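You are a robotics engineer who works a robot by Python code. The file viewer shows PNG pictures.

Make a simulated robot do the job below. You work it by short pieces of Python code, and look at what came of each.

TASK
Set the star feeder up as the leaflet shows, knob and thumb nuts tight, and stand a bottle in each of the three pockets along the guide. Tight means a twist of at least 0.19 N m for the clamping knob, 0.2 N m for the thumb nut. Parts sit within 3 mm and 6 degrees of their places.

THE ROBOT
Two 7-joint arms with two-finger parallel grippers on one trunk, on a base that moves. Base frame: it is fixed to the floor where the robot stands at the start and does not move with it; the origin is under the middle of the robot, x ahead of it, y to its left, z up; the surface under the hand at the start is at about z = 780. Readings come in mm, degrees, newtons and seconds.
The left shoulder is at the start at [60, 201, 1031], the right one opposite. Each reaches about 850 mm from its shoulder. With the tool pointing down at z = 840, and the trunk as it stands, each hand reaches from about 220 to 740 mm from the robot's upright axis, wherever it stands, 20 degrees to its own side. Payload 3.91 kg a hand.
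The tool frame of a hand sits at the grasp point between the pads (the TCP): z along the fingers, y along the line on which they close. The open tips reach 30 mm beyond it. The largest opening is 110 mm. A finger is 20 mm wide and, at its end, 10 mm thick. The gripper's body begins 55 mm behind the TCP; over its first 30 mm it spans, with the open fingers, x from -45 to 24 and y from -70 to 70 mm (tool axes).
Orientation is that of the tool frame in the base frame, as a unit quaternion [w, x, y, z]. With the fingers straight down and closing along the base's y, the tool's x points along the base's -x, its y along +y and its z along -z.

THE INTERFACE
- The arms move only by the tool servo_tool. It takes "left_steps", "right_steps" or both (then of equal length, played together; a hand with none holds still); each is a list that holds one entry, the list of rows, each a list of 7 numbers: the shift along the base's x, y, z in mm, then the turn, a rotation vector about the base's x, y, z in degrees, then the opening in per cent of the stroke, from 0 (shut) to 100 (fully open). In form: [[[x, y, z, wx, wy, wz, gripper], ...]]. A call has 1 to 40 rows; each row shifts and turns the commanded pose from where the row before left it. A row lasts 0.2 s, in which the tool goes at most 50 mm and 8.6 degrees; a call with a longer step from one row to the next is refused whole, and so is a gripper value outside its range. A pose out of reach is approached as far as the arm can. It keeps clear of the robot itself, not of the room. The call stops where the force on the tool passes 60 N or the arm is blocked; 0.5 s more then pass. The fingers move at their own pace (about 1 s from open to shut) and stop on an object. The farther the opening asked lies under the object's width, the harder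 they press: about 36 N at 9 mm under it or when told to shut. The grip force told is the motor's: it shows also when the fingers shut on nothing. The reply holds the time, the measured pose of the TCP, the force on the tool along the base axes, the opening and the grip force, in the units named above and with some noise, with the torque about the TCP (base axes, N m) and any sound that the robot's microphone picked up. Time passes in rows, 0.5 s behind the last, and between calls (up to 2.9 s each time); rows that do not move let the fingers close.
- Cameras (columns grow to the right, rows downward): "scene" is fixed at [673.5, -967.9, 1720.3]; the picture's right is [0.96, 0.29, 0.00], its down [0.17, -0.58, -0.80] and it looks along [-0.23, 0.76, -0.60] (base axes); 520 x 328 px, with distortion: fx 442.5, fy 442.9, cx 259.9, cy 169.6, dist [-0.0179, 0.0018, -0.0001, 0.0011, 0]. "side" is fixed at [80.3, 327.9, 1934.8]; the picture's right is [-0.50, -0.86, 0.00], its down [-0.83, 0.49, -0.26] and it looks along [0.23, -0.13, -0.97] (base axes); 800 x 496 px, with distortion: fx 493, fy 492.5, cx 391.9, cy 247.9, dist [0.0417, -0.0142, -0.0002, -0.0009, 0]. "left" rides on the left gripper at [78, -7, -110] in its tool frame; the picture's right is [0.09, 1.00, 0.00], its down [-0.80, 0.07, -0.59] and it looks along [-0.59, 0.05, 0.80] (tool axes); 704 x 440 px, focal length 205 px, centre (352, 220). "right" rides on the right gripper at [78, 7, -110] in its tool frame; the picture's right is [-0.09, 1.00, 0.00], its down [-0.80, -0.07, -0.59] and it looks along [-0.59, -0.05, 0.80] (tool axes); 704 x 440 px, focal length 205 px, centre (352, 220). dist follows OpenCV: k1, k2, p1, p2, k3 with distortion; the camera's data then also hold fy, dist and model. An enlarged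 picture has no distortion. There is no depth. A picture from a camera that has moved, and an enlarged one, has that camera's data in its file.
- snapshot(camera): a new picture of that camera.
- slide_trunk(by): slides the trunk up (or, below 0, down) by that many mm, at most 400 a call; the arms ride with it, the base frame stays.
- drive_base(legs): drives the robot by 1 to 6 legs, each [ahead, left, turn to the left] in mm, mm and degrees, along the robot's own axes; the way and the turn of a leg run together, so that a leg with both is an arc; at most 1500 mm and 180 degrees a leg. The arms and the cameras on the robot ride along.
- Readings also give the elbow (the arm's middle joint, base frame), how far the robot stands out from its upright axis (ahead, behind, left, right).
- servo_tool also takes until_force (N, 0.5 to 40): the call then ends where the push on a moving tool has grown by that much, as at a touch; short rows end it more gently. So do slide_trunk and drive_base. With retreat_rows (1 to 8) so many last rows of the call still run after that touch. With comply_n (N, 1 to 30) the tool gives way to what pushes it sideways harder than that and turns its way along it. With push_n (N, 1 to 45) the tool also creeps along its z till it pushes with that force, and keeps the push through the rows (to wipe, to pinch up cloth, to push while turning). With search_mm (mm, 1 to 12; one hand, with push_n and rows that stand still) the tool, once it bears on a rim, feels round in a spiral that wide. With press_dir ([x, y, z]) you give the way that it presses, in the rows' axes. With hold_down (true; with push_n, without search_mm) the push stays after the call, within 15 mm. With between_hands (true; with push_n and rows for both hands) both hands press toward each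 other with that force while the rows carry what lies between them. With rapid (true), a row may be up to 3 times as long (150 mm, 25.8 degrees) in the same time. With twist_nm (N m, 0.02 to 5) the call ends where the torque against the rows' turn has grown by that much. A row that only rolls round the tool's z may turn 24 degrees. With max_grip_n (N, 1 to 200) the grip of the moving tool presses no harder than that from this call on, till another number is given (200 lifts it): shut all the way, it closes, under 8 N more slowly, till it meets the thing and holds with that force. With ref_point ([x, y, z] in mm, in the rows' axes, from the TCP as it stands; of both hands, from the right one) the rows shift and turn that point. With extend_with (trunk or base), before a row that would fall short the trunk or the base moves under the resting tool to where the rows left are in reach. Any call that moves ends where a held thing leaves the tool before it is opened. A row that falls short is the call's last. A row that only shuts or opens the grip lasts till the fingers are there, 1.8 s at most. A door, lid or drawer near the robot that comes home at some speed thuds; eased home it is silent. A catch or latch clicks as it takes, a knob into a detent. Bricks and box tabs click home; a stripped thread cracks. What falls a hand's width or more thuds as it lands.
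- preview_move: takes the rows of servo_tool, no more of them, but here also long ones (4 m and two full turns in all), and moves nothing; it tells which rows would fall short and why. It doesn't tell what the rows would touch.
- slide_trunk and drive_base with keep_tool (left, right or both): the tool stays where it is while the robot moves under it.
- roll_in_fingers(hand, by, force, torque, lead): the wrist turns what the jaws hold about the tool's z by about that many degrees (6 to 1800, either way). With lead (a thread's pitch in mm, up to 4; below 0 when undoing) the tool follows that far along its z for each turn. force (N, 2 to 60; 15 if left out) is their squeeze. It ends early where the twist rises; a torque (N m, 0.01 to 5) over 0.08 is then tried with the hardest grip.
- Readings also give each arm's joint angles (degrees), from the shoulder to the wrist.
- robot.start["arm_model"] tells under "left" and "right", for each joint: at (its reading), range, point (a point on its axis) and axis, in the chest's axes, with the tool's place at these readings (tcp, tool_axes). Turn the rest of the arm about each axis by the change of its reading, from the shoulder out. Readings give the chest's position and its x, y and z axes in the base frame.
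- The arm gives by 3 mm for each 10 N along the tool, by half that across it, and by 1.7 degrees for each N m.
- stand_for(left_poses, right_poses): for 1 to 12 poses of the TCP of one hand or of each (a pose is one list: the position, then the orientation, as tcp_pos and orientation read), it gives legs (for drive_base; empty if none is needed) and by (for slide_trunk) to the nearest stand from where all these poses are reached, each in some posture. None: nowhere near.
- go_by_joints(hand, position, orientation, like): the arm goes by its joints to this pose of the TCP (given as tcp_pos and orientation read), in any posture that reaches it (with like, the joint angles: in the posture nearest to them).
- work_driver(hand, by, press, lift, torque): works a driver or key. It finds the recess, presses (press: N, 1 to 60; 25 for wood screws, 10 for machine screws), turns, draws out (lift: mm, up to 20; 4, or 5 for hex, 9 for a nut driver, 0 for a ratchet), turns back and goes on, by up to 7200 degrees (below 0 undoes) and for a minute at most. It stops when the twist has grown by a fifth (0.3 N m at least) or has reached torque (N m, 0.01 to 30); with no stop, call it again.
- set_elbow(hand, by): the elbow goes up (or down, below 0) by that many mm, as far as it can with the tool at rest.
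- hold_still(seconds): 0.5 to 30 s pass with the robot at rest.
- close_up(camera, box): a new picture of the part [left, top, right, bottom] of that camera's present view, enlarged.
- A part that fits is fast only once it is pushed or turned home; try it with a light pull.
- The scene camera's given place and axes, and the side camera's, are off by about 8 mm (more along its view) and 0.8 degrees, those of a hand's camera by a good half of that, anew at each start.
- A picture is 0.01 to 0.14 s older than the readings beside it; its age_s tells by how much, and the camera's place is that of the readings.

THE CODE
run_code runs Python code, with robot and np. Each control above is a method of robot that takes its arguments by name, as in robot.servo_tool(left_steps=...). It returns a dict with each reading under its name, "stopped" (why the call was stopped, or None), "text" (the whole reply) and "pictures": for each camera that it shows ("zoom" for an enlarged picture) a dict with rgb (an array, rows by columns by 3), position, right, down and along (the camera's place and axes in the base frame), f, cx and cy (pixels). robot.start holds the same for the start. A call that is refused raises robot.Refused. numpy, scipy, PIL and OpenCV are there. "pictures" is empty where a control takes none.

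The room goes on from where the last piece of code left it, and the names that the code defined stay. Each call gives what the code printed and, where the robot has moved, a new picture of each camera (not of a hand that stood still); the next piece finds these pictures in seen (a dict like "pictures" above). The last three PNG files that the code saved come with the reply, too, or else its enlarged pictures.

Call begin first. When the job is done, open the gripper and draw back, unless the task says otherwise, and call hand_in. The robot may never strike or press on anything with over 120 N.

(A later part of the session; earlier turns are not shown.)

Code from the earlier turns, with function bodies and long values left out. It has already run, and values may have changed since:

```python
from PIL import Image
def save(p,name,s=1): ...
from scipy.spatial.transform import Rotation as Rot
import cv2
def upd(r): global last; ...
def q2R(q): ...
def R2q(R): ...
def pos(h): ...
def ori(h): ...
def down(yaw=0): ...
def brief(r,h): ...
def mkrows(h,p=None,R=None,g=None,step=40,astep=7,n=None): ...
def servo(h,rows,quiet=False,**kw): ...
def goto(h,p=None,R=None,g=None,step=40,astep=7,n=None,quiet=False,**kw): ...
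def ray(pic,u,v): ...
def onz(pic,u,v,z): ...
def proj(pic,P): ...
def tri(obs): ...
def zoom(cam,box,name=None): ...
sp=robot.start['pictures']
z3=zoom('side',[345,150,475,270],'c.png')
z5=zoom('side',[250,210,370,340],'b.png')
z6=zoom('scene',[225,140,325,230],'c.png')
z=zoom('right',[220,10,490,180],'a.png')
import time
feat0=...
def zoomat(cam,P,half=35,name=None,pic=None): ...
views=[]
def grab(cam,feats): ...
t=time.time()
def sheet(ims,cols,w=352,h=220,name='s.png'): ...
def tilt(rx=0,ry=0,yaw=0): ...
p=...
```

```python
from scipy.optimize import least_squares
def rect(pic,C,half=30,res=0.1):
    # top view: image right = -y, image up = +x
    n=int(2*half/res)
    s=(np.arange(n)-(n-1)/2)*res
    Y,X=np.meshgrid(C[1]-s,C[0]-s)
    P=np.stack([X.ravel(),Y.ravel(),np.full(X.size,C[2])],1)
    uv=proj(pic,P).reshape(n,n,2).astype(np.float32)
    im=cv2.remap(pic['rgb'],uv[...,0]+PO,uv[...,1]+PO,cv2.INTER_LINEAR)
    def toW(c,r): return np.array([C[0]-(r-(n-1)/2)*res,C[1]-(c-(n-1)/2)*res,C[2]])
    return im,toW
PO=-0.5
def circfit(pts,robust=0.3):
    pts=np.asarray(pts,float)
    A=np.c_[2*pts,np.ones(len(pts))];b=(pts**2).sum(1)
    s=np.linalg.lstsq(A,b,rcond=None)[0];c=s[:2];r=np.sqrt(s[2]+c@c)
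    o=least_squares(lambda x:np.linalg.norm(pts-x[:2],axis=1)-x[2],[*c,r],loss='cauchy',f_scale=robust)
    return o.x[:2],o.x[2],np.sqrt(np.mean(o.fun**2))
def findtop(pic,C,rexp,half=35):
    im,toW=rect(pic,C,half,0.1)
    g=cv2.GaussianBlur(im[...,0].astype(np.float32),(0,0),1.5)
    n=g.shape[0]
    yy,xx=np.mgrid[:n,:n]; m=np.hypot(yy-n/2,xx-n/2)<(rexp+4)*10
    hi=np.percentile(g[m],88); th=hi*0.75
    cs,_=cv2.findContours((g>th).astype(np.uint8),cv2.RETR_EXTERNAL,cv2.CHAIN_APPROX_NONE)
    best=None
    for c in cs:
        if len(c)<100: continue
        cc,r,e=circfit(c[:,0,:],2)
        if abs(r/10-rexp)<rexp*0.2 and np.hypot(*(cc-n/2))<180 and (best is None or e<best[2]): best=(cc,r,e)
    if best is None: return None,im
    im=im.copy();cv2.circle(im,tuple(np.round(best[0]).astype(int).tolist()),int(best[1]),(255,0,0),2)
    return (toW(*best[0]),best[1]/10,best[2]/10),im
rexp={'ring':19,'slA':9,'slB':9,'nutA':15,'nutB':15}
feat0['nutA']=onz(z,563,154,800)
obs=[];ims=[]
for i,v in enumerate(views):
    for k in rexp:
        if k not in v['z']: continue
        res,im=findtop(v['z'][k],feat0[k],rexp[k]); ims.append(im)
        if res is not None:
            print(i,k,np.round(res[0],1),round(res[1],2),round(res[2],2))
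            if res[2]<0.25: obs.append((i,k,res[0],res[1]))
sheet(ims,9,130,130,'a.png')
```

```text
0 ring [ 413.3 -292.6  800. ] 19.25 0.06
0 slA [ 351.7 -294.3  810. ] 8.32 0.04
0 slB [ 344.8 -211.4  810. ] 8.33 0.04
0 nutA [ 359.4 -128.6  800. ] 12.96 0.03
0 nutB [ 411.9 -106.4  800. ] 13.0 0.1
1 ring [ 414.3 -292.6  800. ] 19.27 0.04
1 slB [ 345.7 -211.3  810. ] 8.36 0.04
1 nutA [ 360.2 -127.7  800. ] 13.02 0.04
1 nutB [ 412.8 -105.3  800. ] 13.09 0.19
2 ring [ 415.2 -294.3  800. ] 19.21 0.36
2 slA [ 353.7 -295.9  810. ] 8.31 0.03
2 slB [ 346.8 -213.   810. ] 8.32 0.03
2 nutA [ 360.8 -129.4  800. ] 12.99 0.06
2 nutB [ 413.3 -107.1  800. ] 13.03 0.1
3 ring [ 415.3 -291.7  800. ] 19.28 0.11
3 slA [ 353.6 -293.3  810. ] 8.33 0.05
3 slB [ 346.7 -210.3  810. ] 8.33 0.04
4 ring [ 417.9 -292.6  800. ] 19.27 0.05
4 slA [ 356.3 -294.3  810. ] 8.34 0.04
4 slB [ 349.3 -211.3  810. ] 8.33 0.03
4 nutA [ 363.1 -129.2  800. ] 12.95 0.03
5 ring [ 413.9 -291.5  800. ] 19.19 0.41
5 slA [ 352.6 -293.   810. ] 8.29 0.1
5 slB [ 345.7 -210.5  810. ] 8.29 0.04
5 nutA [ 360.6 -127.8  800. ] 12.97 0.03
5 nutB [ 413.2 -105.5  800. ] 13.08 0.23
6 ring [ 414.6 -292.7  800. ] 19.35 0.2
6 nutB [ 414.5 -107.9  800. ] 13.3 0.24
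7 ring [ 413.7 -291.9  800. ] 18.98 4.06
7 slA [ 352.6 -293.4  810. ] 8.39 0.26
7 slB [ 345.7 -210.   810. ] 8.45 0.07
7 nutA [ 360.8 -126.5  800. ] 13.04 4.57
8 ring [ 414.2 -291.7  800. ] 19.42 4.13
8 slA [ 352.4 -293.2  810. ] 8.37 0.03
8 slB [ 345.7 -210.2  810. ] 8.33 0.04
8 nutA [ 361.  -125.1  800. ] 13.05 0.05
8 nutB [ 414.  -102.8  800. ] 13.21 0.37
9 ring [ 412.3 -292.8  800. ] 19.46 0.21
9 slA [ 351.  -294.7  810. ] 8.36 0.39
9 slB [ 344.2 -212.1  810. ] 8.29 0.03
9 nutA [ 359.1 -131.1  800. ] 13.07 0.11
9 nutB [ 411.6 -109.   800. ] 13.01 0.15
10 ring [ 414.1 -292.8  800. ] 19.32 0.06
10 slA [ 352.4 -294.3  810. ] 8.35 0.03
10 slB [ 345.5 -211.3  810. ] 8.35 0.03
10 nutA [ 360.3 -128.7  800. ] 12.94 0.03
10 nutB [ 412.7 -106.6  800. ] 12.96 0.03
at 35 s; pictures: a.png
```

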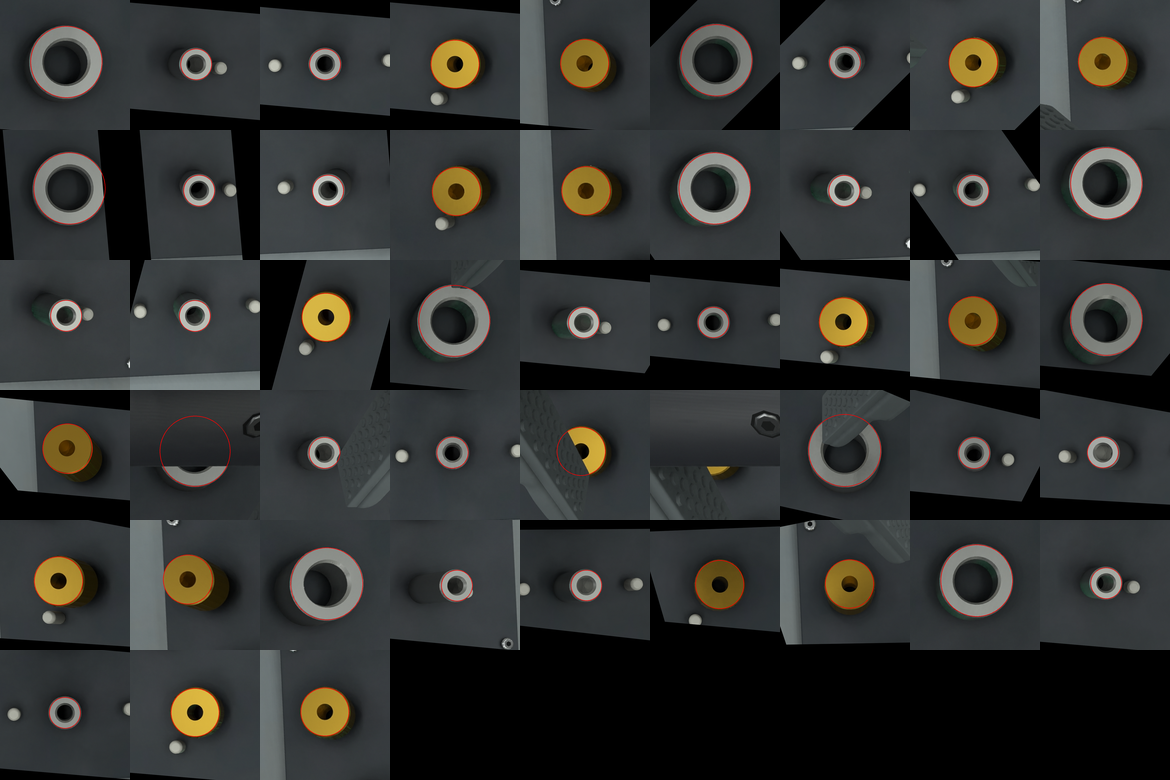

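```python
def camR(pic):
    M=np.c_[pic['right'],pic['down'],pic['along']];U,_,Vt=np.linalg.svd(M);return U@Vt
def applyd(pic,d):
    R=camR(pic);R2=R@Rot.from_rotvec(d[3:6],degrees=True).as_matrix()
    q=dict(pic);q['position']=np.array(pic['position'])+R@d[:3];q['right'],q['down'],q['along']=R2.T
    q['corrected']=True
    return q
def BA(views,obs,feat0,sp=0.3,sa=0.08,so=0.08):
    keys=sorted({o[1] for o in obs});nv=len(views)
    uvs=[proj(views[i]['z'][k],P) for i,k,P,r in obs]
    def f(x):
        d=x[:6];F=x[6:6+3*len(keys)].reshape(-1,3);N=x[6+3*len(keys):].reshape(-1,6)
        res=[]
        for (i,k,P,r),uv in zip(obs,uvs):
            pic=applyd(views[i]['z'][k],d+N[i]);Q=F[keys.index(k)]
            res+=list((onz(pic,*uv,Q[2])-Q)[:2]/so)
        res+=list((N/[sp,sp,sp,sa,sa,sa]).ravel())+list(d/[4,4,4,.5,.5,.5])
        return np.array(res)
    x0=np.r_[np.zeros(6),np.concatenate([feat0[k] for k in keys]),np.zeros(6*nv)]
    o=least_squares(f,x0,loss='soft_l1',f_scale=2)
    cov=np.linalg.inv(o.jac.T@o.jac);sd=np.sqrt(np.diag(cov))
    F=o.x[6:6+3*len(keys)].reshape(-1,3)
    print('delta',np.round(o.x[:6],2),'sd',np.round(sd[:6],2))
    for j,k in enumerate(keys): print(k,np.round(F[j],2),np.round(sd[6+3*j:9+3*j],2))
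    print('view noise');print(np.round(o.x[6+3*len(keys):].reshape(-1,6),2))
    print('rms obs',np.sqrt(np.mean(o.fun[:2*len(obs)]**2))*so)
    return o.x[:6],dict(zip(keys,F))
dR,FR=BA(views,obs,feat0)
for v in views:
    p=v['full'];Rt=v['R'].as_matrix()
    print(np.round(Rt.T@(p['position']-v['tcp']),1),np.round(Rt.T@p['along'],3))
```

```text
delta [-0.24  3.07 -1.5   0.12 -0.35  0.45] sd [0.36 0.48 0.66 0.08 0.11 0.14]
nutA [ 362.23 -129.42  804.61] [0.33 0.35 0.63]
nutB [ 414.55 -107.93  804.66] [0.38 0.4  0.64]
ring [ 415.14 -294.28  800.29] [0.32 0.35 0.7 ]
slA [ 352.91 -295.22  810.62] [0.34 0.34 0.66]
slB [ 346.76 -211.47  810.75] [0.26 0.24 0.59]
view noise
[[ 0.14  0.24  0.39 -0.13  0.02  0.04]
 [-0.38 -0.53 -0.04  0.11 -0.08 -0.03]
 [ 0.1  -0.11 -0.27  0.04  0.05  0.01]
 [ 0.06  0.02  0.12 -0.01  0.02  0.01]
 [-0.5  -0.15  0.04  0.02 -0.15 -0.03]
 [-0.3   0.02 -0.15  0.01 -0.03 -0.05]
 [ 0.28  0.38 -0.71 -0.    0.09  0.03]
 [ 0.01 -0.48 -0.04  0.17  0.   -0.  ]
 [-0.01 -0.08  0.1   0.   -0.05 -0.03]
 [ 0.41  0.71  0.23 -0.15  0.04  0.11]
 [ 0.09  0.07  0.12 -0.05  0.05 -0.05]]
rms obs 0.02220072395209954
[  78.2    5.5 -111.5] [-0.589 -0.052  0.807]
[  77.3    7.7 -111.3] [-0.592 -0.053  0.804]
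[  77.7    6.6 -111.7] [-0.593 -0.052  0.803]
[  77.9    7.4 -111. ] [-0.593 -0.051  0.803]
[  77.7    9.1 -111.6] [-0.592 -0.052  0.804]
[  76.7    6.5 -111.3] [-0.59  -0.05   0.805]
[  76.7    5.9 -110.3] [-0.592 -0.055  0.804]
[  77.1    6.8 -111.3] [-0.593 -0.05   0.803]
[  77.1    7.9 -111.2] [-0.592 -0.052  0.804]
[  78.4    6.1 -111.6] [-0.591 -0.054  0.805]
[  77.6    7.5 -112. ] [-0.59  -0.053  0.805]
at 35 s; pictures: none, as the robot has not moved
```

```python
CAL={'right':dR,'left':np.zeros(6)}
def corr(pic,cam):
    if cam not in CAL or pic.get('corrected'): return pic
    return applyd(pic,CAL[cam])
for i in range(6):
    r=upd(robot.hold_still(seconds=0.5));s=robot.snapshot(camera='right');p=s['pictures']['right']
    zz=zoomat('right',FR['nutA'],37,pic=p)
    res,_=findtop(corr(zz,'right'),FR['nutA'],13)
    print(r['time'],r['right_tcp_pos'],r['right_orientation'],p['position'],p['along'],zz['position'],np.round(res[0],2),np.round(proj(zz,res[0]),1),r['chest position'],r['robot x, y, heading'])
print(s['text']);print(r['text'])
```

```text
35.1 [431.2, -215.4, 999.7] [0.001, -0.002, 1.0, 0.002] [ 353.3 -208.6 1111.7] [ 0.592  -0.048  -0.8045] [ 353.3 -208.6 1111.7] [ 361.91 -129.48  804.61] [357.  229.7] [1.3, 0.2, 1031.4] [-2.6, 2.6, 0.2]
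35.6 [431.2, -215.4, 999.7] [0.001, -0.002, 1.0, 0.002] [ 353.3 -208.6 1111.7] [ 0.592  -0.048  -0.8045] [ 353.3 -208.6 1111.7] [ 361.91 -129.48  804.61] [357.1 229.5] [1.3, 0.2, 1031.4] [-2.6, 2.6, 0.2]
36.1 [431.2, -215.4, 999.7] [0.001, -0.002, 1.0, 0.002] [ 353.3 -208.6 1111.7] [ 0.592  -0.048  -0.8045] [ 353.3 -208.6 1111.7] [ 361.91 -129.48  804.61] [357.1 229.5] [1.3, 0.3, 1031.4] [-2.6, 2.6, 0.2]
36.6 [431.2, -215.4, 999.7] [0.001, -0.002, 1.0, 0.002] [ 353.3 -208.6 1111.7] [ 0.592  -0.048  -0.8045] [ 353.3 -208.6 1111.7] [ 361.91 -129.49  804.61] [357.  229.5] [1.3, 0.3, 1031.4] [-2.6, 2.6, 0.2]
37.1 [431.2, -215.4, 999.7] [0.001, -0.002, 1.0, 0.002] [ 353.3 -208.6 1111.7] [ 0.592  -0.048  -0.8045] [ 353.3 -208.6 1111.7] [ 361.92 -129.48  804.61] [357.1 229.6] [1.3, 0.3, 1031.4] [-2.6, 2.6, 0.2]
37.6 [431.2, -215.4, 999.7] [0.001, -0.002, 1.0, 0.002] [ 353.3 -208.6 1111.7] [ 0.592  -0.048  -0.8045] [ 353.3 -208.6 1111.7] [ 361.92 -129.48  804.61] [357.1 229.6] [1.3, 0.3, 1031.4] [-2.6, 2.6, 0.2]
taken
time: 37.6
left_tcp_pos: [250.4, 520.3, 1159.9]
left_orientation: [-0.001, 0.001, 1.0, -0.001]
left_contact_force: [0.3, 0.3, 0.2]
left_mean force: [0.05, -0.13, -0.73]
left_ft_torque: [0.0, 0.05, -0.02]
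left_finger_gap: 110.1
left_grip_force: 0.1
left_joint angles: [23.4, -6.3, -17.9, 79.8, -16.8, 92.5, -44.2]
left_elbow: [24.2, 303.0, 1348.5]
right_tcp_pos: [431.2, -215.4, 999.7]
right_orientation: [0.001, -0.002, 1.0, 0.002]
right_contact_force: [-0.8, -0.4, 0.4]
right_mean force: [-0.16, -0.04, -0.2]
right_ft_torque: [-0.02, 0.0, -0.01]
right_finger_gap: 110.0
right_grip_force: 0.1
right_joint angles: [-20.4, 17.9, -16.3, 102.2, -16.6, 63.2, 12.4]
right_elbow: [159.2, -276.8, 1344.0]
trunk travel left (down, up): [-475.0, 115.0]
robot x, y, heading: [-2.6, 2.6, 0.2]
stands out: [478.0, 287.0, 591.0, 339.0]
chest position: [1.3, 0.3, 1031.4]
chest axes: [[1.0, 0.0, -0.0011], [0.0, 1.0, -0.0005], [0.0011, 0.0005, 1.0]]
at 38 s; pictures: scene, side, 124_zoom.png, 127_zoom.png, 130_zoom.png
```

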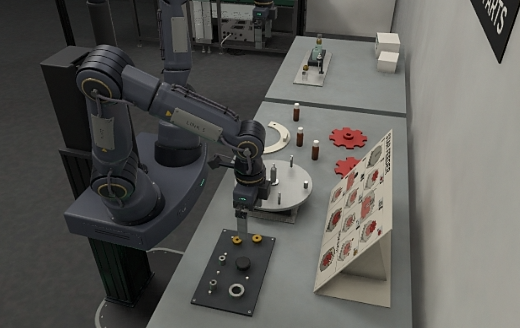

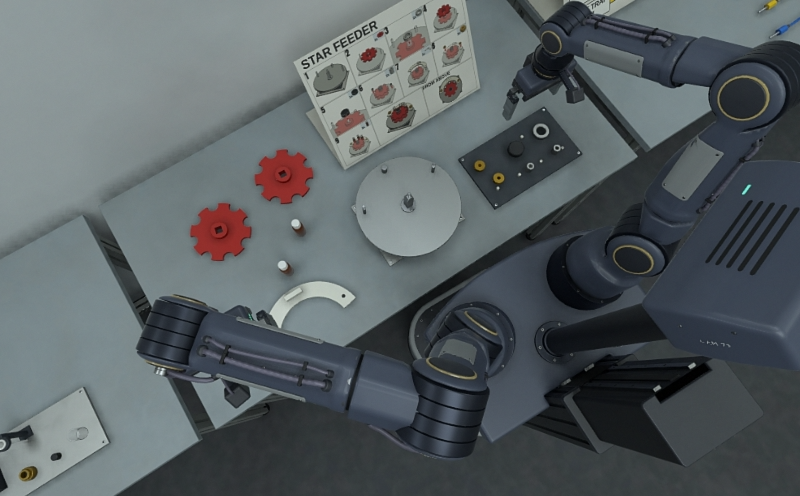

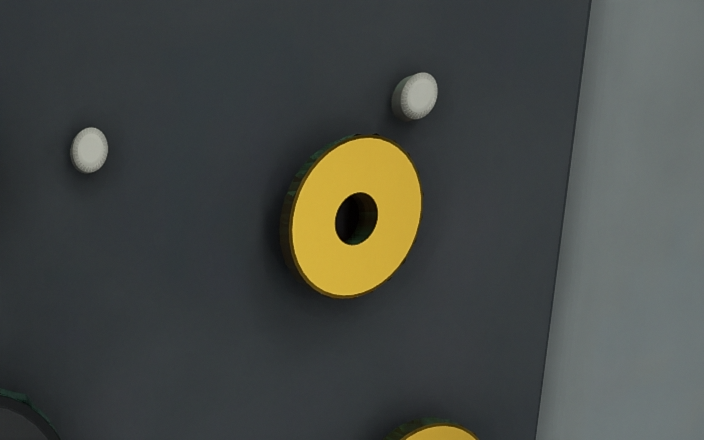

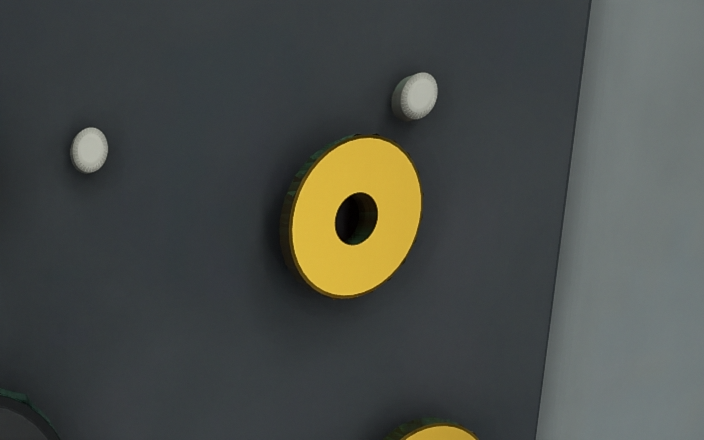

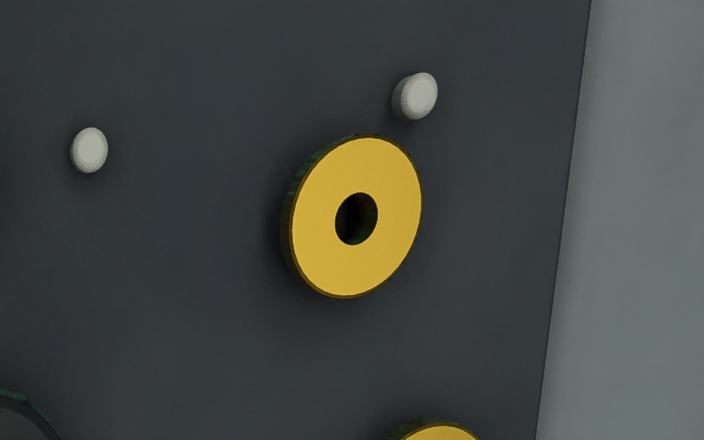

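```python
offs=np.array([v['R'].as_matrix().T@(v['full']['position']-v['tcp']) for v in views]);offR=offs.mean(0)
Rm=Rot.from_matrix([v['R'].as_matrix().T@camR(v['full']) for v in views]);RcR=Rm.mean()
print(offR,offs.std(0),np.round((Rm*RcR.inv()).as_rotvec(degrees=True),2))
def fromtcp(pic,tcp,R,off,Rc):
    q=dict(pic);q['position']=tcp+R.apply(off);q['right'],q['down'],q['along']=(R*Rc).as_matrix().T;return q
views2=[{'z':{k:fromtcp(p,v['tcp'],v['R'],offR,RcR) for k,p in v['z'].items()}} for v in views]
obs2=[(i,k,onz(views2[i]['z'][k],*proj(views[i]['z'][k],P),P[2]),r) for i,k,P,r in obs]
_=BA(views2,obs2,feat0)
for v in views: print(v['tcp'],np.round(v['full']['position']-v['R'].apply(offR)-v['tcp'],1))
```

```text
[  77.51291095    7.00290178 -111.34800915] [0.53448235 0.99703571 0.42213863] [[-0.    0.21 -0.03]
 [ 0.07 -0.03  0.03]
 [-0.02 -0.1  -0.02]
 [-0.04 -0.11 -0.05]
 [ 0.   -0.02  0.  ]
 [-0.1   0.09 -0.05]
 [ 0.12 -0.02  0.07]
 [-0.05 -0.1  -0.16]
 [-0.09 -0.04  0.14]
 [ 0.08  0.02  0.04]
 [ 0.05  0.1   0.03]]
delta [-0.44  1.72 -0.5   0.08 -0.15  0.22] sd [0.36 0.41 0.53 0.08 0.11 0.14]
nutA [ 361.3  -129.54  803.37] [0.32 0.32 0.61]
nutB [ 413.4  -107.78  803.42] [0.36 0.38 0.61]
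ring [ 415.09 -293.88  798.7 ] [0.31 0.33 0.68]
slA [ 352.92 -295.1   809.16] [0.32 0.32 0.63]
slB [ 346.32 -211.5   809.33] [0.24 0.24 0.57]
view noise
[[-0.78 -0.27 -0.    0.09 -0.07 -0.07]
 [ 0.05 -0.36  0.29  0.08 -0.02  0.02]
 [ 0.1   0.23 -0.13 -0.09  0.07 -0.01]
 [ 0.13 -0.1   0.27  0.03  0.08  0.  ]
 [ 0.12 -0.15  0.02  0.03  0.01  0.03]
 [-0.33  0.13  0.11 -0.04  0.   -0.08]
 [-0.19  0.17 -0.12 -0.02 -0.1   0.04]
 [-0.05  0.04  0.01 -0.01 -0.02 -0.  ]
 [ 0.28 -0.03  0.23 -0.05  0.    0.05]
 [ 0.17  0.34 -0.38 -0.08 -0.03  0.04]
 [ 0.19 -0.   -0.35  0.06  0.05 -0.03]]
rms obs 0.02819684960173304
[ 430.4 -213.7  929.7] [-0.7 -1.5  0.2]
[ 415.4 -190.3  931.2] [-0.4  0.6 -0. ]
[ 385.1 -190.2  938.8] [ 0.4 -0.1  0.4]
[ 415.5 -241.4  931. ] [ 0.   0.6 -0.4]
[ 384.2 -244.8  939.3] [ 2.1 -0.2  0.2]
[ 419.9 -213.5  879.5] [ 0.8 -0.5 -0. ]
[ 440.9 -215.   889.5] [ 1.2 -1.1 -0.6]
[ 350.2 -216.2  922. ] [ 0.3 -0.2 -0.2]
[ 408.7 -249.7  897.8] [0.4 0.9 0.3]
[ 410.9 -169.2  909.9] [-0.9 -0.6  0.6]
[ 431.2 -215.4  999.8] [-0.1  0.5  0.7]
at 38 s; pictures: none, as the robot has not moved
```

```python
OFF={'right':(offR,RcR)}
def avgpose(pic,tcp,R,cam):
    off,Rc=OFF[cam]
    q=dict(pic);q['position']=(np.array(pic['position'])+tcp+R.apply(off))/2
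    M=Rot.from_matrix([camR(pic),(R*Rc).as_matrix()]).mean().as_matrix()
    q['right'],q['down'],q['along']=M.T;return q
views3=[{'z':{k:avgpose(p,v['tcp'],v['R'],'right') for k,p in v['z'].items()}} for v in views]
obs3=[(i,k,onz(views3[i]['z'][k],*proj(views[i]['z'][k],P),P[2]),r) for i,k,P,r in obs]
dR,FR=BA(views3,obs3,feat0,sp=0.35,sa=0.06)
CAL['right']=dR
def corr(pic,cam):
    if cam not in CAL or pic.get('corrected'): return pic
    if cam in OFF: pic=avgpose(pic,pos(cam),ori(cam),cam)
    return applyd(pic,CAL[cam])
def snap(cam): return corr(robot.snapshot(camera=cam)['pictures'][cam],cam)
def zat(cam,P,half=37,name=None,pic=None):
    return corr(zoomat(cam,P,half,name,pic if pic is not None else snap(cam)),cam)
P,e=tri([(z3,396,181),(z6,255,87)]);print('shaft top',P,e)
Pa,e=tri([(z3,207,234),(z6,321,59)]);print('stud L',Pa,e)
Pb,e=tri([(z3,500,57),(z6,277,191)]);print('stud R',Pb,e)
Pc,e=tri([(z3,293,71),(z6,372,153)]);print('post',Pc,e)
```

```text
delta [-0.33  2.34 -0.83  0.1  -0.26  0.33] sd [0.36 0.43 0.58 0.07 0.1  0.13]
nutA [ 361.83 -129.56  803.97] [0.3  0.33 0.62]
nutB [ 414.01 -107.94  804.01] [0.34 0.39 0.62]
ring [ 415.11 -294.02  799.59] [0.29 0.33 0.67]
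slA [ 352.97 -295.1   809.94] [0.31 0.33 0.65]
slB [ 346.61 -211.51  810.07] [0.24 0.22 0.59]
view noise
[[-0.33  0.03  0.22 -0.01 -0.02 -0.01]
 [-0.22 -0.63  0.09  0.06 -0.04  0.  ]
 [ 0.18  0.07 -0.2  -0.01  0.05 -0.  ]
 [ 0.18 -0.06  0.23  0.01  0.03  0.  ]
 [-0.23 -0.21  0.01  0.02 -0.05  0.01]
 [-0.38  0.13 -0.03 -0.01  0.   -0.05]
 [ 0.07  0.31 -0.45 -0.   -0.    0.03]
 [-0.02 -0.28 -0.03  0.04 -0.   -0.  ]
 [ 0.14 -0.03  0.2  -0.02 -0.02  0.01]
 [ 0.38  0.78 -0.03 -0.06  0.    0.04]
 [ 0.19  0.01 -0.08  0.    0.04 -0.04]]
rms obs 0.020761400202174242
shaft top [403.55026088  92.28524824 916.74206672] [3.125736370043451, 3.12573637004348]
stud L [438.62855592 189.52577607 886.78232968] [2.933098365550646, 2.9330983655505825]
stud R [447.23875858  -1.38648799 888.18543099] [2.471819641877865, 2.4718196418777985]
post [506.16253003  96.86642128 865.74790775] [3.0908749934418367, 3.0908749934417794]
at 38 s; pictures: none, as the robot has not moved
```

```python
featF={'shaft':P,'studL':Pa,'studR':Pb,'post':Pc}
def grab2(cam,feats,half=37):
    upd(robot.hold_still(seconds=0.5))
    pic=snap(cam)
    d={'full':pic,'tcp':pos(cam),'R':ori(cam),'z':{}}
    for k,P in feats.items():
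        u,v=proj(pic,P)
        if 15<u<689 and 15<v<420: d['z'][k]=zat(cam,P,half,pic=pic)
    return d
goto('right',[430,-100,1020])
vf=[]
for R,p in [(down(0),[480,85,1010]),(down(0),[430,85,990]),(down(60),[470,130,1010]),(down(-50),[470,30,1010])]:
    goto('right',p,R)
    vf.append(grab2('right',featF))
sheet([v['full']['rgb'] for v in vf],2,528,330,'a.png')
blank=np.zeros((440,704,3),np.uint8)
sheet([v['z'][k]['rgb'] if k in v['z'] else blank for v in vf for k in featF],4,name='b.png')
```

```text
right t 38.8 pos [427.3, -99.8, 1021.1] q [0.001, -0.002, 1.0, 0.001] F [-0.7, 0.0, 0.2] T [-0.03, -0.01, 0.01] gap 110.0 gf 0.1 stop None
right t 40.4 pos [481.5, 85.5, 1009.6] q [-0.003, 0.001, 1.0, 0.003] F [0.6, -0.3, -0.6] T [0.02, 0.02, 0.01] gap 110.0 gf 0.0 stop None
right t 41.8 pos [429.7, 84.6, 990.4] q [0.002, 0.002, 1.0, -0.001] F [0.0, -0.9, 0.0] T [0.0, -0.01, 0.0] gap 110.0 gf 0.2 stop None
right t 44.4 pos [472.1, 129.0, 1007.4] q [-0.001, -0.502, 0.865, -0.001] F [0.2, 0.6, -0.3] T [-0.03, 0.01, 0.06] gap 110.0 gf 0.2 stop None
right t 48.6 pos [468.7, 32.9, 1011.5] q [0.0, 0.422, 0.906, -0.001] F [0.2, -0.9, -0.1] T [0.02, -0.02, 0.0] gap 110.0 gf 0.0 stop None
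at 49 s; pictures: scene, right, side, a.png, b.png
```

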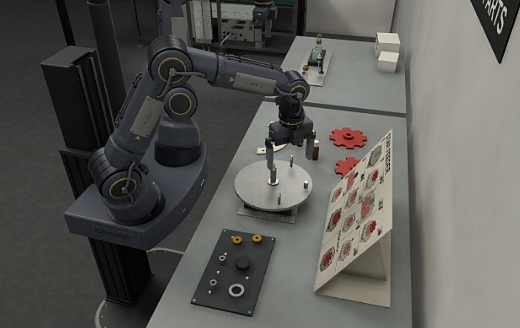

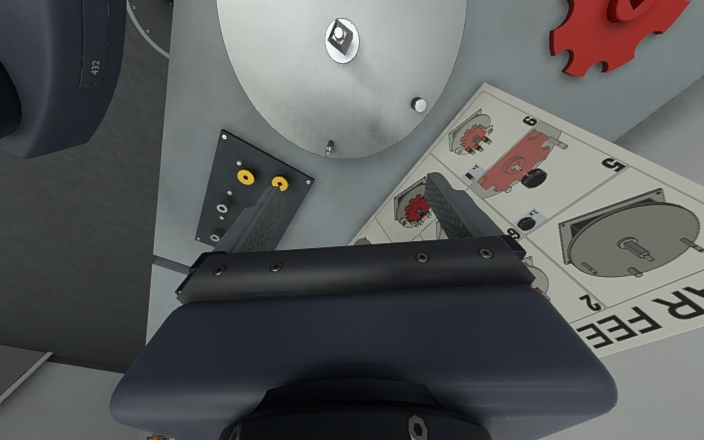

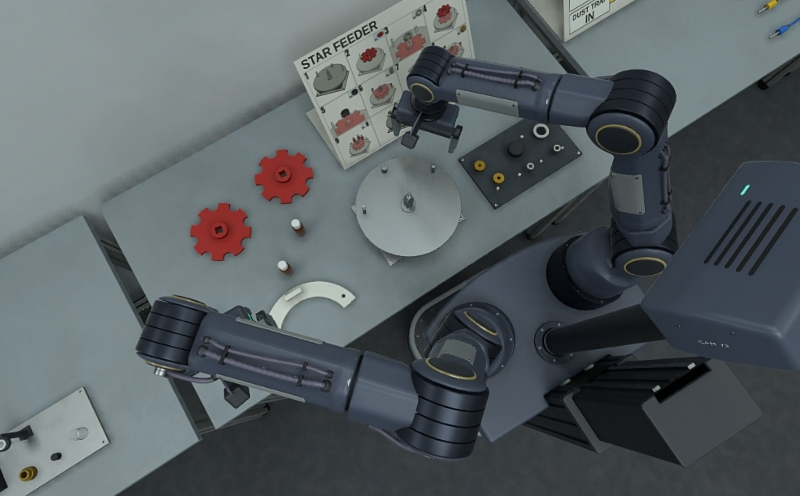

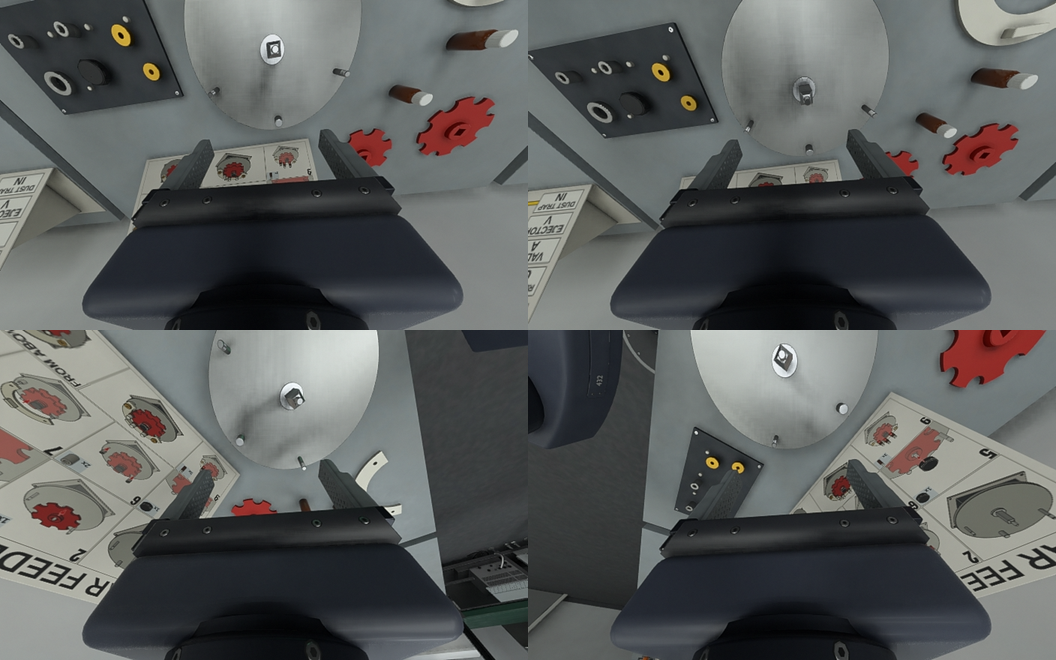

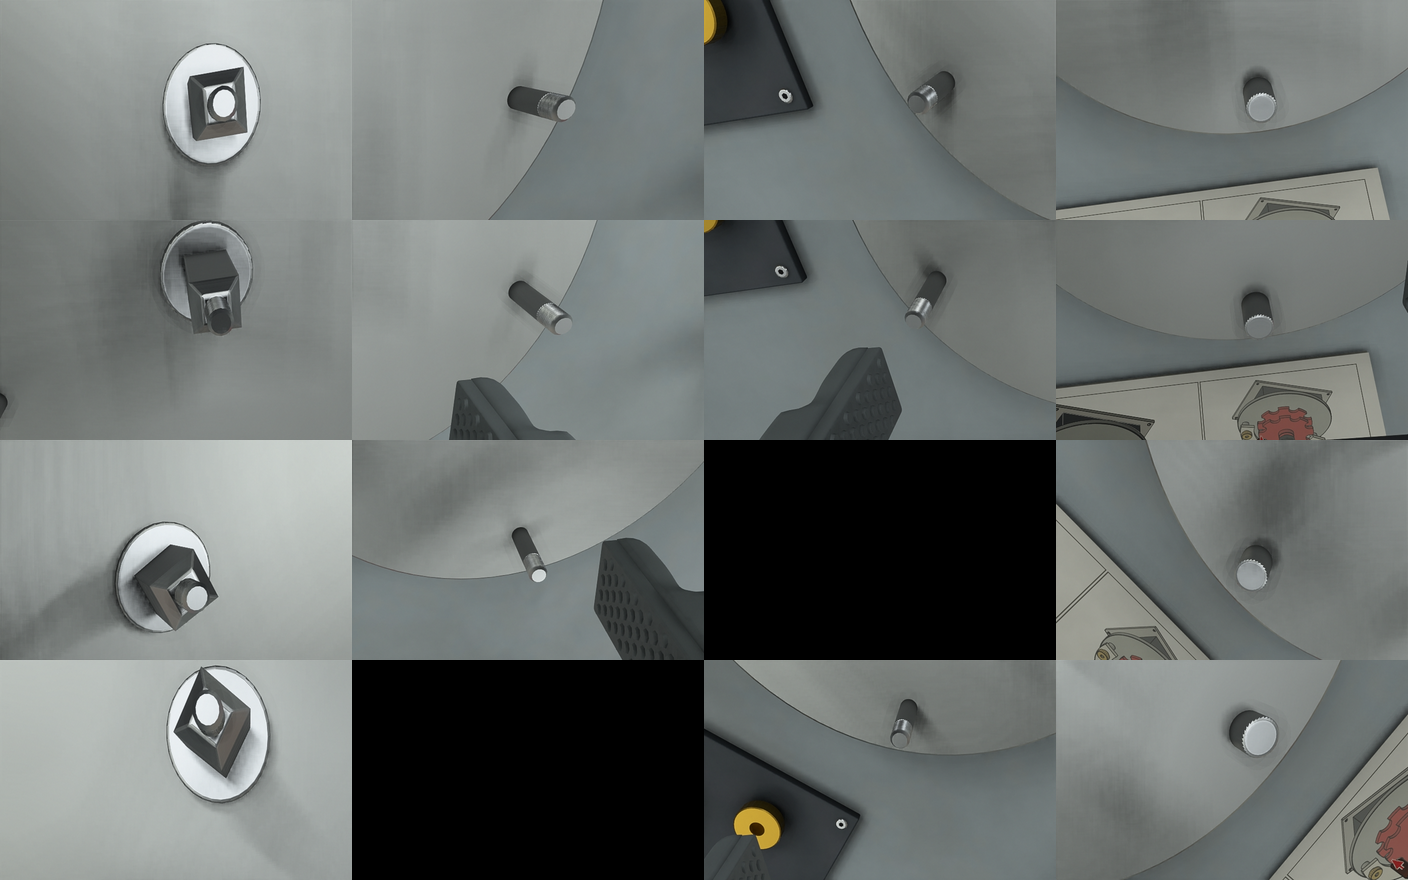

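```python
pk={'shaft':{0:(224,102),1:(220,101),2:(196,158),3:(207,49)},'studL':{0:(215,109),1:(211,105),2:(187,136)},'studR':{0:(213,102),1:(208,99),3:(196,79)},'post':{0:(206,107),1:(203,106),2:(197,134),3:(203,76)}}
FF={}
for k,d in pk.items():
    FF[k],e=tri([(vf[i]['z'][k],2*u+.5,2*v+.5) for i,(u,v) in d.items()]);print(k,np.round(FF[k],1),np.round(e,2))
def grid(im,half,res,step=5):
    im=im.copy();n=im.shape[0];c=(n-1)/2
    ov=im.copy()
    for k in range(-int(half//step),int(half//step)+1):
        t=int(round(c+k*step/res));col=(255,255,0) if k==0 else (0,255,255)
        cv2.line(ov,(t,0),(t,n),col,1);cv2.line(ov,(0,t),(n,t),col,1)
    return cv2.addWeighted(im,.7,ov,.3,0)
ims=[]
for zz in (FF['shaft'][2],900,850):
  for i in range(4):
    im,_=rect(vf[i]['z']['shaft'],[*FF['shaft'][:2],zz],22,0.125);ims.append(grid(im,22,.125))
sheet(ims,4,352,352,'a.png')
```

```text
shaft [403.3 106.1 911.1] [0.57 0.79 0.57 1.16]
studL [440.2 204.8 881.1] [0.4  0.44 0.59]
studR [447.2   9.8 879.6] [0.51 0.94 1.41]
post [507.7 110.1 859.9] [0.33 0.65 0.19 1.12]
at 49 s; pictures: a.png
```

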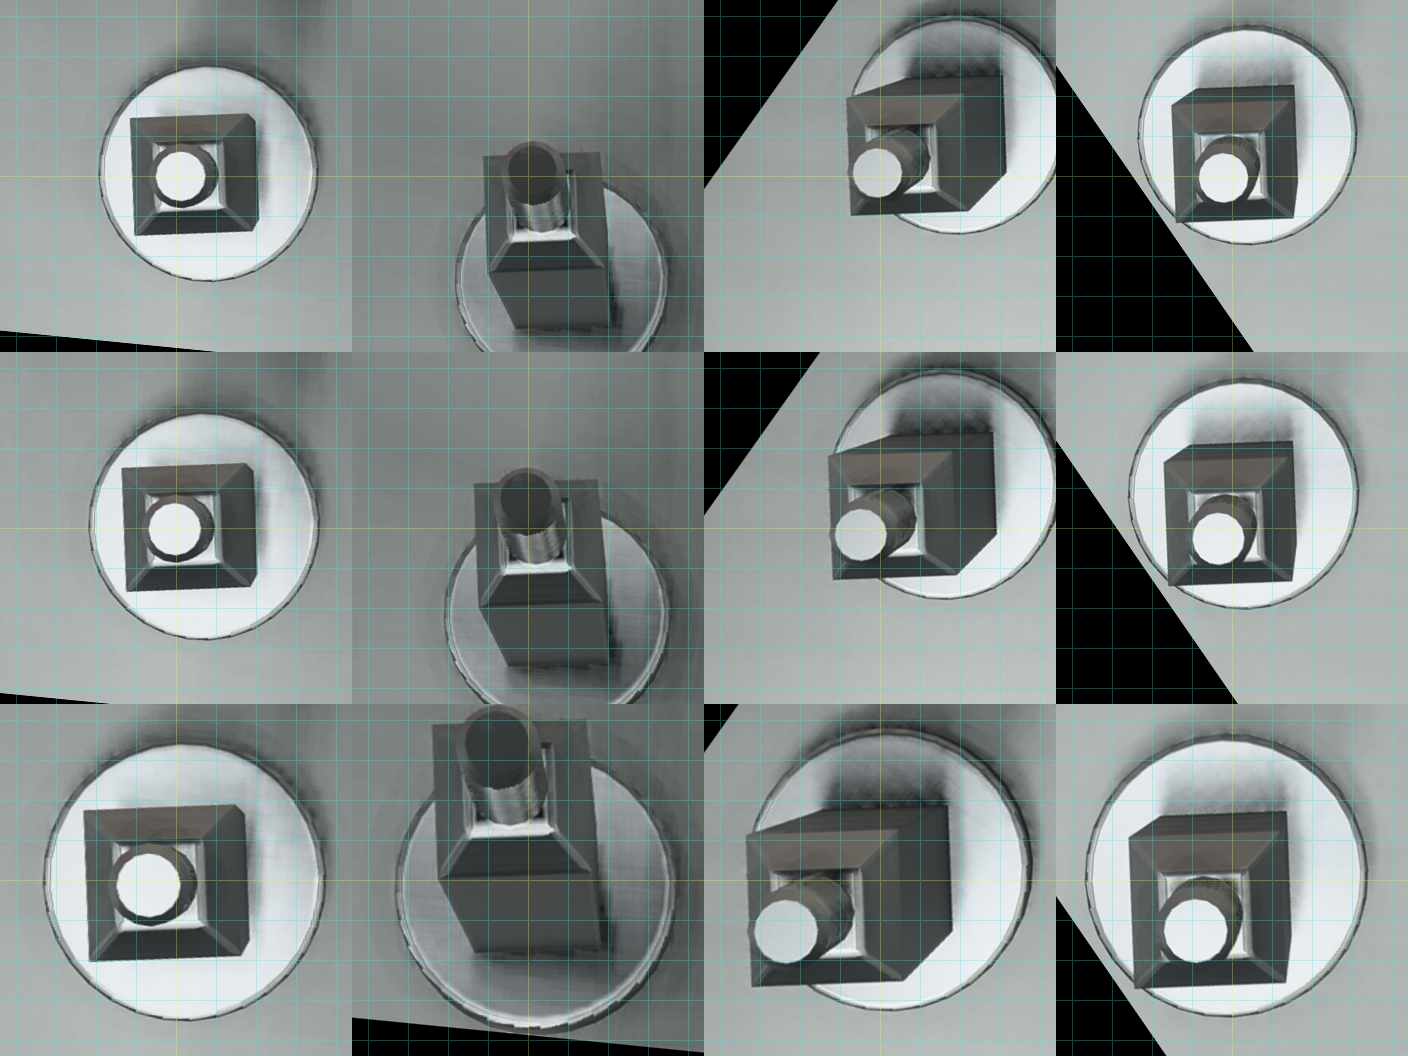

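```python
goto('right',[400,-200,1020],down(0))
goto('left',[470,430,1010],down(0))
pl=robot.snapshot(camera='left')['pictures']['left']
zl=zoom('left',[170,0,550,237],'a.png')
```

```text
right t 51.2 pos [399.6, -203.1, 1019.8] q [-0.001, -0.003, 1.0, 0.002] F [0.4, 0.7, -0.6] T [0.01, 0.0, 0.02] gap 110.0 gf 0.1 stop None
left t 53.9 pos [470.4, 430.8, 1007.9] q [0.001, -0.001, 1.0, 0.0] F [0.0, 0.6, 0.7] T [-0.03, 0.02, 0.0] gap 110.1 gf 0.0 stop None
at 54 s; pictures: scene, right, left, side, a.png
```

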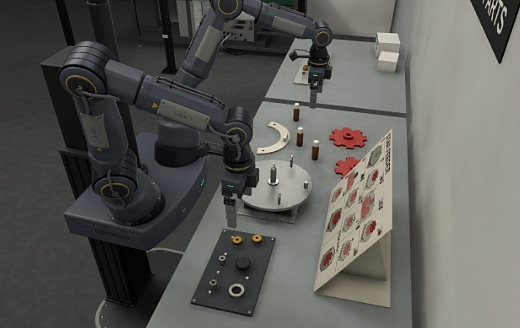

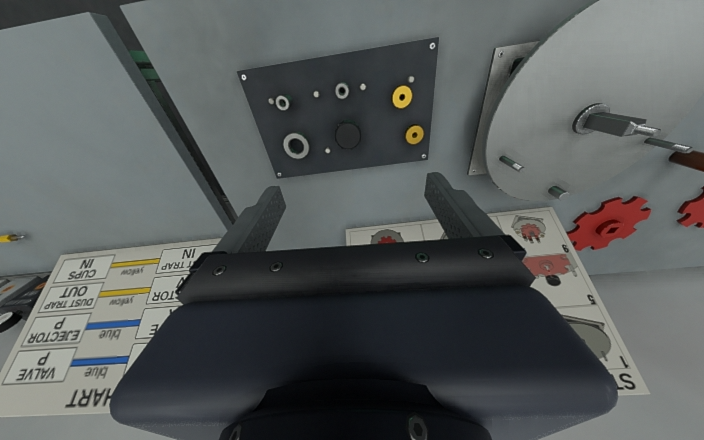

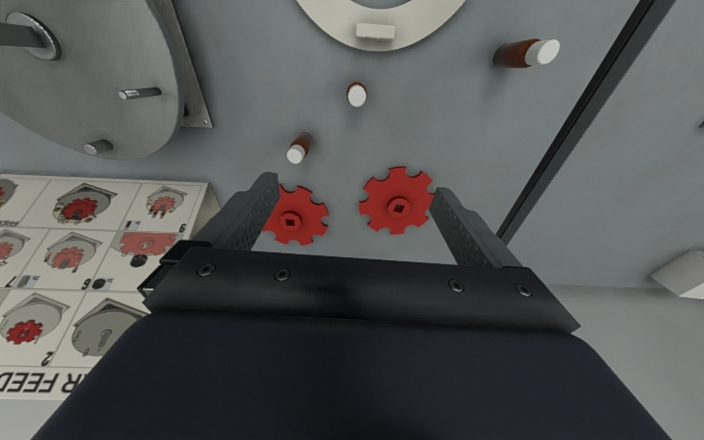

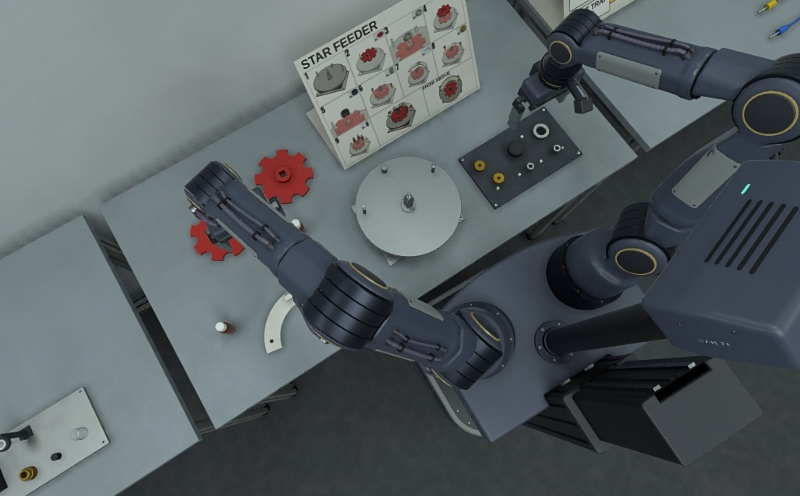

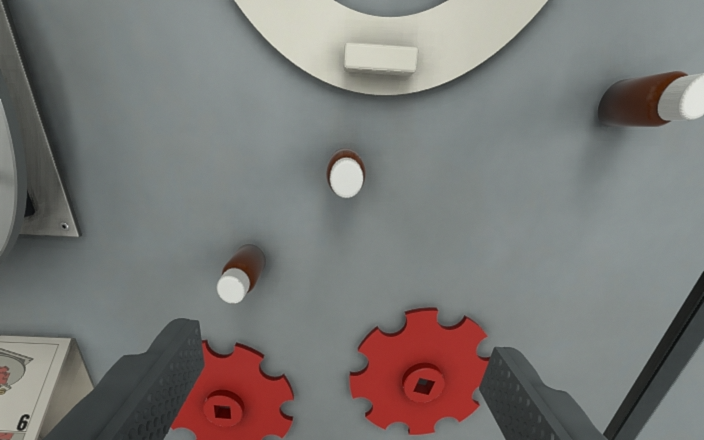

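```python
s0=sp['side']
featL={'b1':onz(pl,295,156,858),'b2':onz(pl,357,96,858),'b3':onz(pl,549,51,858),'hR':onz(z5,527,329,786)+[0,12,0],'hL':onz(s0,273,339,786)+[0,12,0]}
print(featL)
del CAL['left']
vl=[]
for R,p in [(down(0),[420,430,1000]),(down(0),[380,430,940]),(down(50),[400,470,960]),(down(95),[380,500,980]),(down(-50),[410,400,960]),(down(-95),[380,380,980]),(tilt(0,-20),[440,430,980]),(tilt(0,20),[400,430,960]),(tilt(25,0),[400,420,960]),(tilt(-25,0),[400,470,960])]:
    goto('left',p,R)
    vl.append(grab2('left',featL))
sheet([v['full']['rgb'] for v in vl],3,440,275,'a.png')
```

```text
{'b1': array([487.68482744, 357.42300525, 858.        ]), 'b2': array([414.71792438, 429.88196159, 858.        ]), 'b3': array([360.09197957, 613.94930882, 858.        ]), 'hR': array([306.05493447, 339.97620639, 786.        ]), 'hL': array([299.62971985, 526.99549364, 786.        ])}
left t 54.8 pos [418.0, 429.1, 1001.4] q [0.002, -0.001, 1.0, 0.001] F [0.5, -1.0, 0.1] T [-0.01, -0.02, 0.0] gap 110.1 gf 0.0 stop None
left t 56.2 pos [379.9, 431.8, 939.1] q [0.0, 0.0, 1.0, 0.0] F [0.4, 0.3, 0.6] T [-0.05, -0.01, 0.0] gap 110.1 gf 0.1 stop None
left t 58.8 pos [400.4, 469.4, 960.6] q [0.0, -0.423, 0.906, 0.002] F [-0.5, -0.4, 0.4] T [0.03, -0.02, 0.02] gap 110.1 gf 0.0 stop None
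left t 61.1 pos [379.5, 500.5, 981.5] q [0.002, 0.738, -0.675, 0.002] F [-0.4, -0.1, 0.0] T [0.02, -0.01, 0.0] gap 110.1 gf 0.1 stop None
left t 66.1 pos [411.4, 398.1, 960.3] q [-0.002, 0.424, 0.906, -0.001] F [-0.7, 0.1, 1.0] T [0.01, 0.06, -0.01] gap 110.1 gf 0.1 stop None
left t 68.3 pos [380.6, 380.0, 979.5] q [0.001, 0.738, 0.675, 0.0] F [0.0, 0.5, -0.4] T [0.01, 0.0, -0.01] gap 110.1 gf 0.1 stop None
left t 72.0 pos [439.8, 431.3, 979.0] q [0.175, 0.0, 0.985, 0.0] F [0.3, -0.4, -0.6] T [-0.05, -0.01, 0.0] gap 110.1 gf 0.0 stop None
left t 74.1 pos [400.6, 430.3, 959.3] q [-0.174, -0.002, 0.985, 0.002] F [0.8, -0.1, -0.3] T [-0.01, 0.01, 0.0] gap 110.1 gf 0.0 stop None
left t 76.2 pos [398.9, 419.3, 960.9] q [0.003, -0.002, 0.977, 0.213] F [0.6, -0.5, -0.1] T [0.02, -0.01, 0.01] gap 110.1 gf 0.1 stop None
left t 78.8 pos [401.6, 471.2, 958.8] q [0.003, 0.001, 0.976, -0.217] F [0.3, 0.8, 0.8] T [0.0, 0.0, 0.02] gap 110.1 gf 0.1 stop None
at 79 s; pictures: scene, left, side, a.png
```

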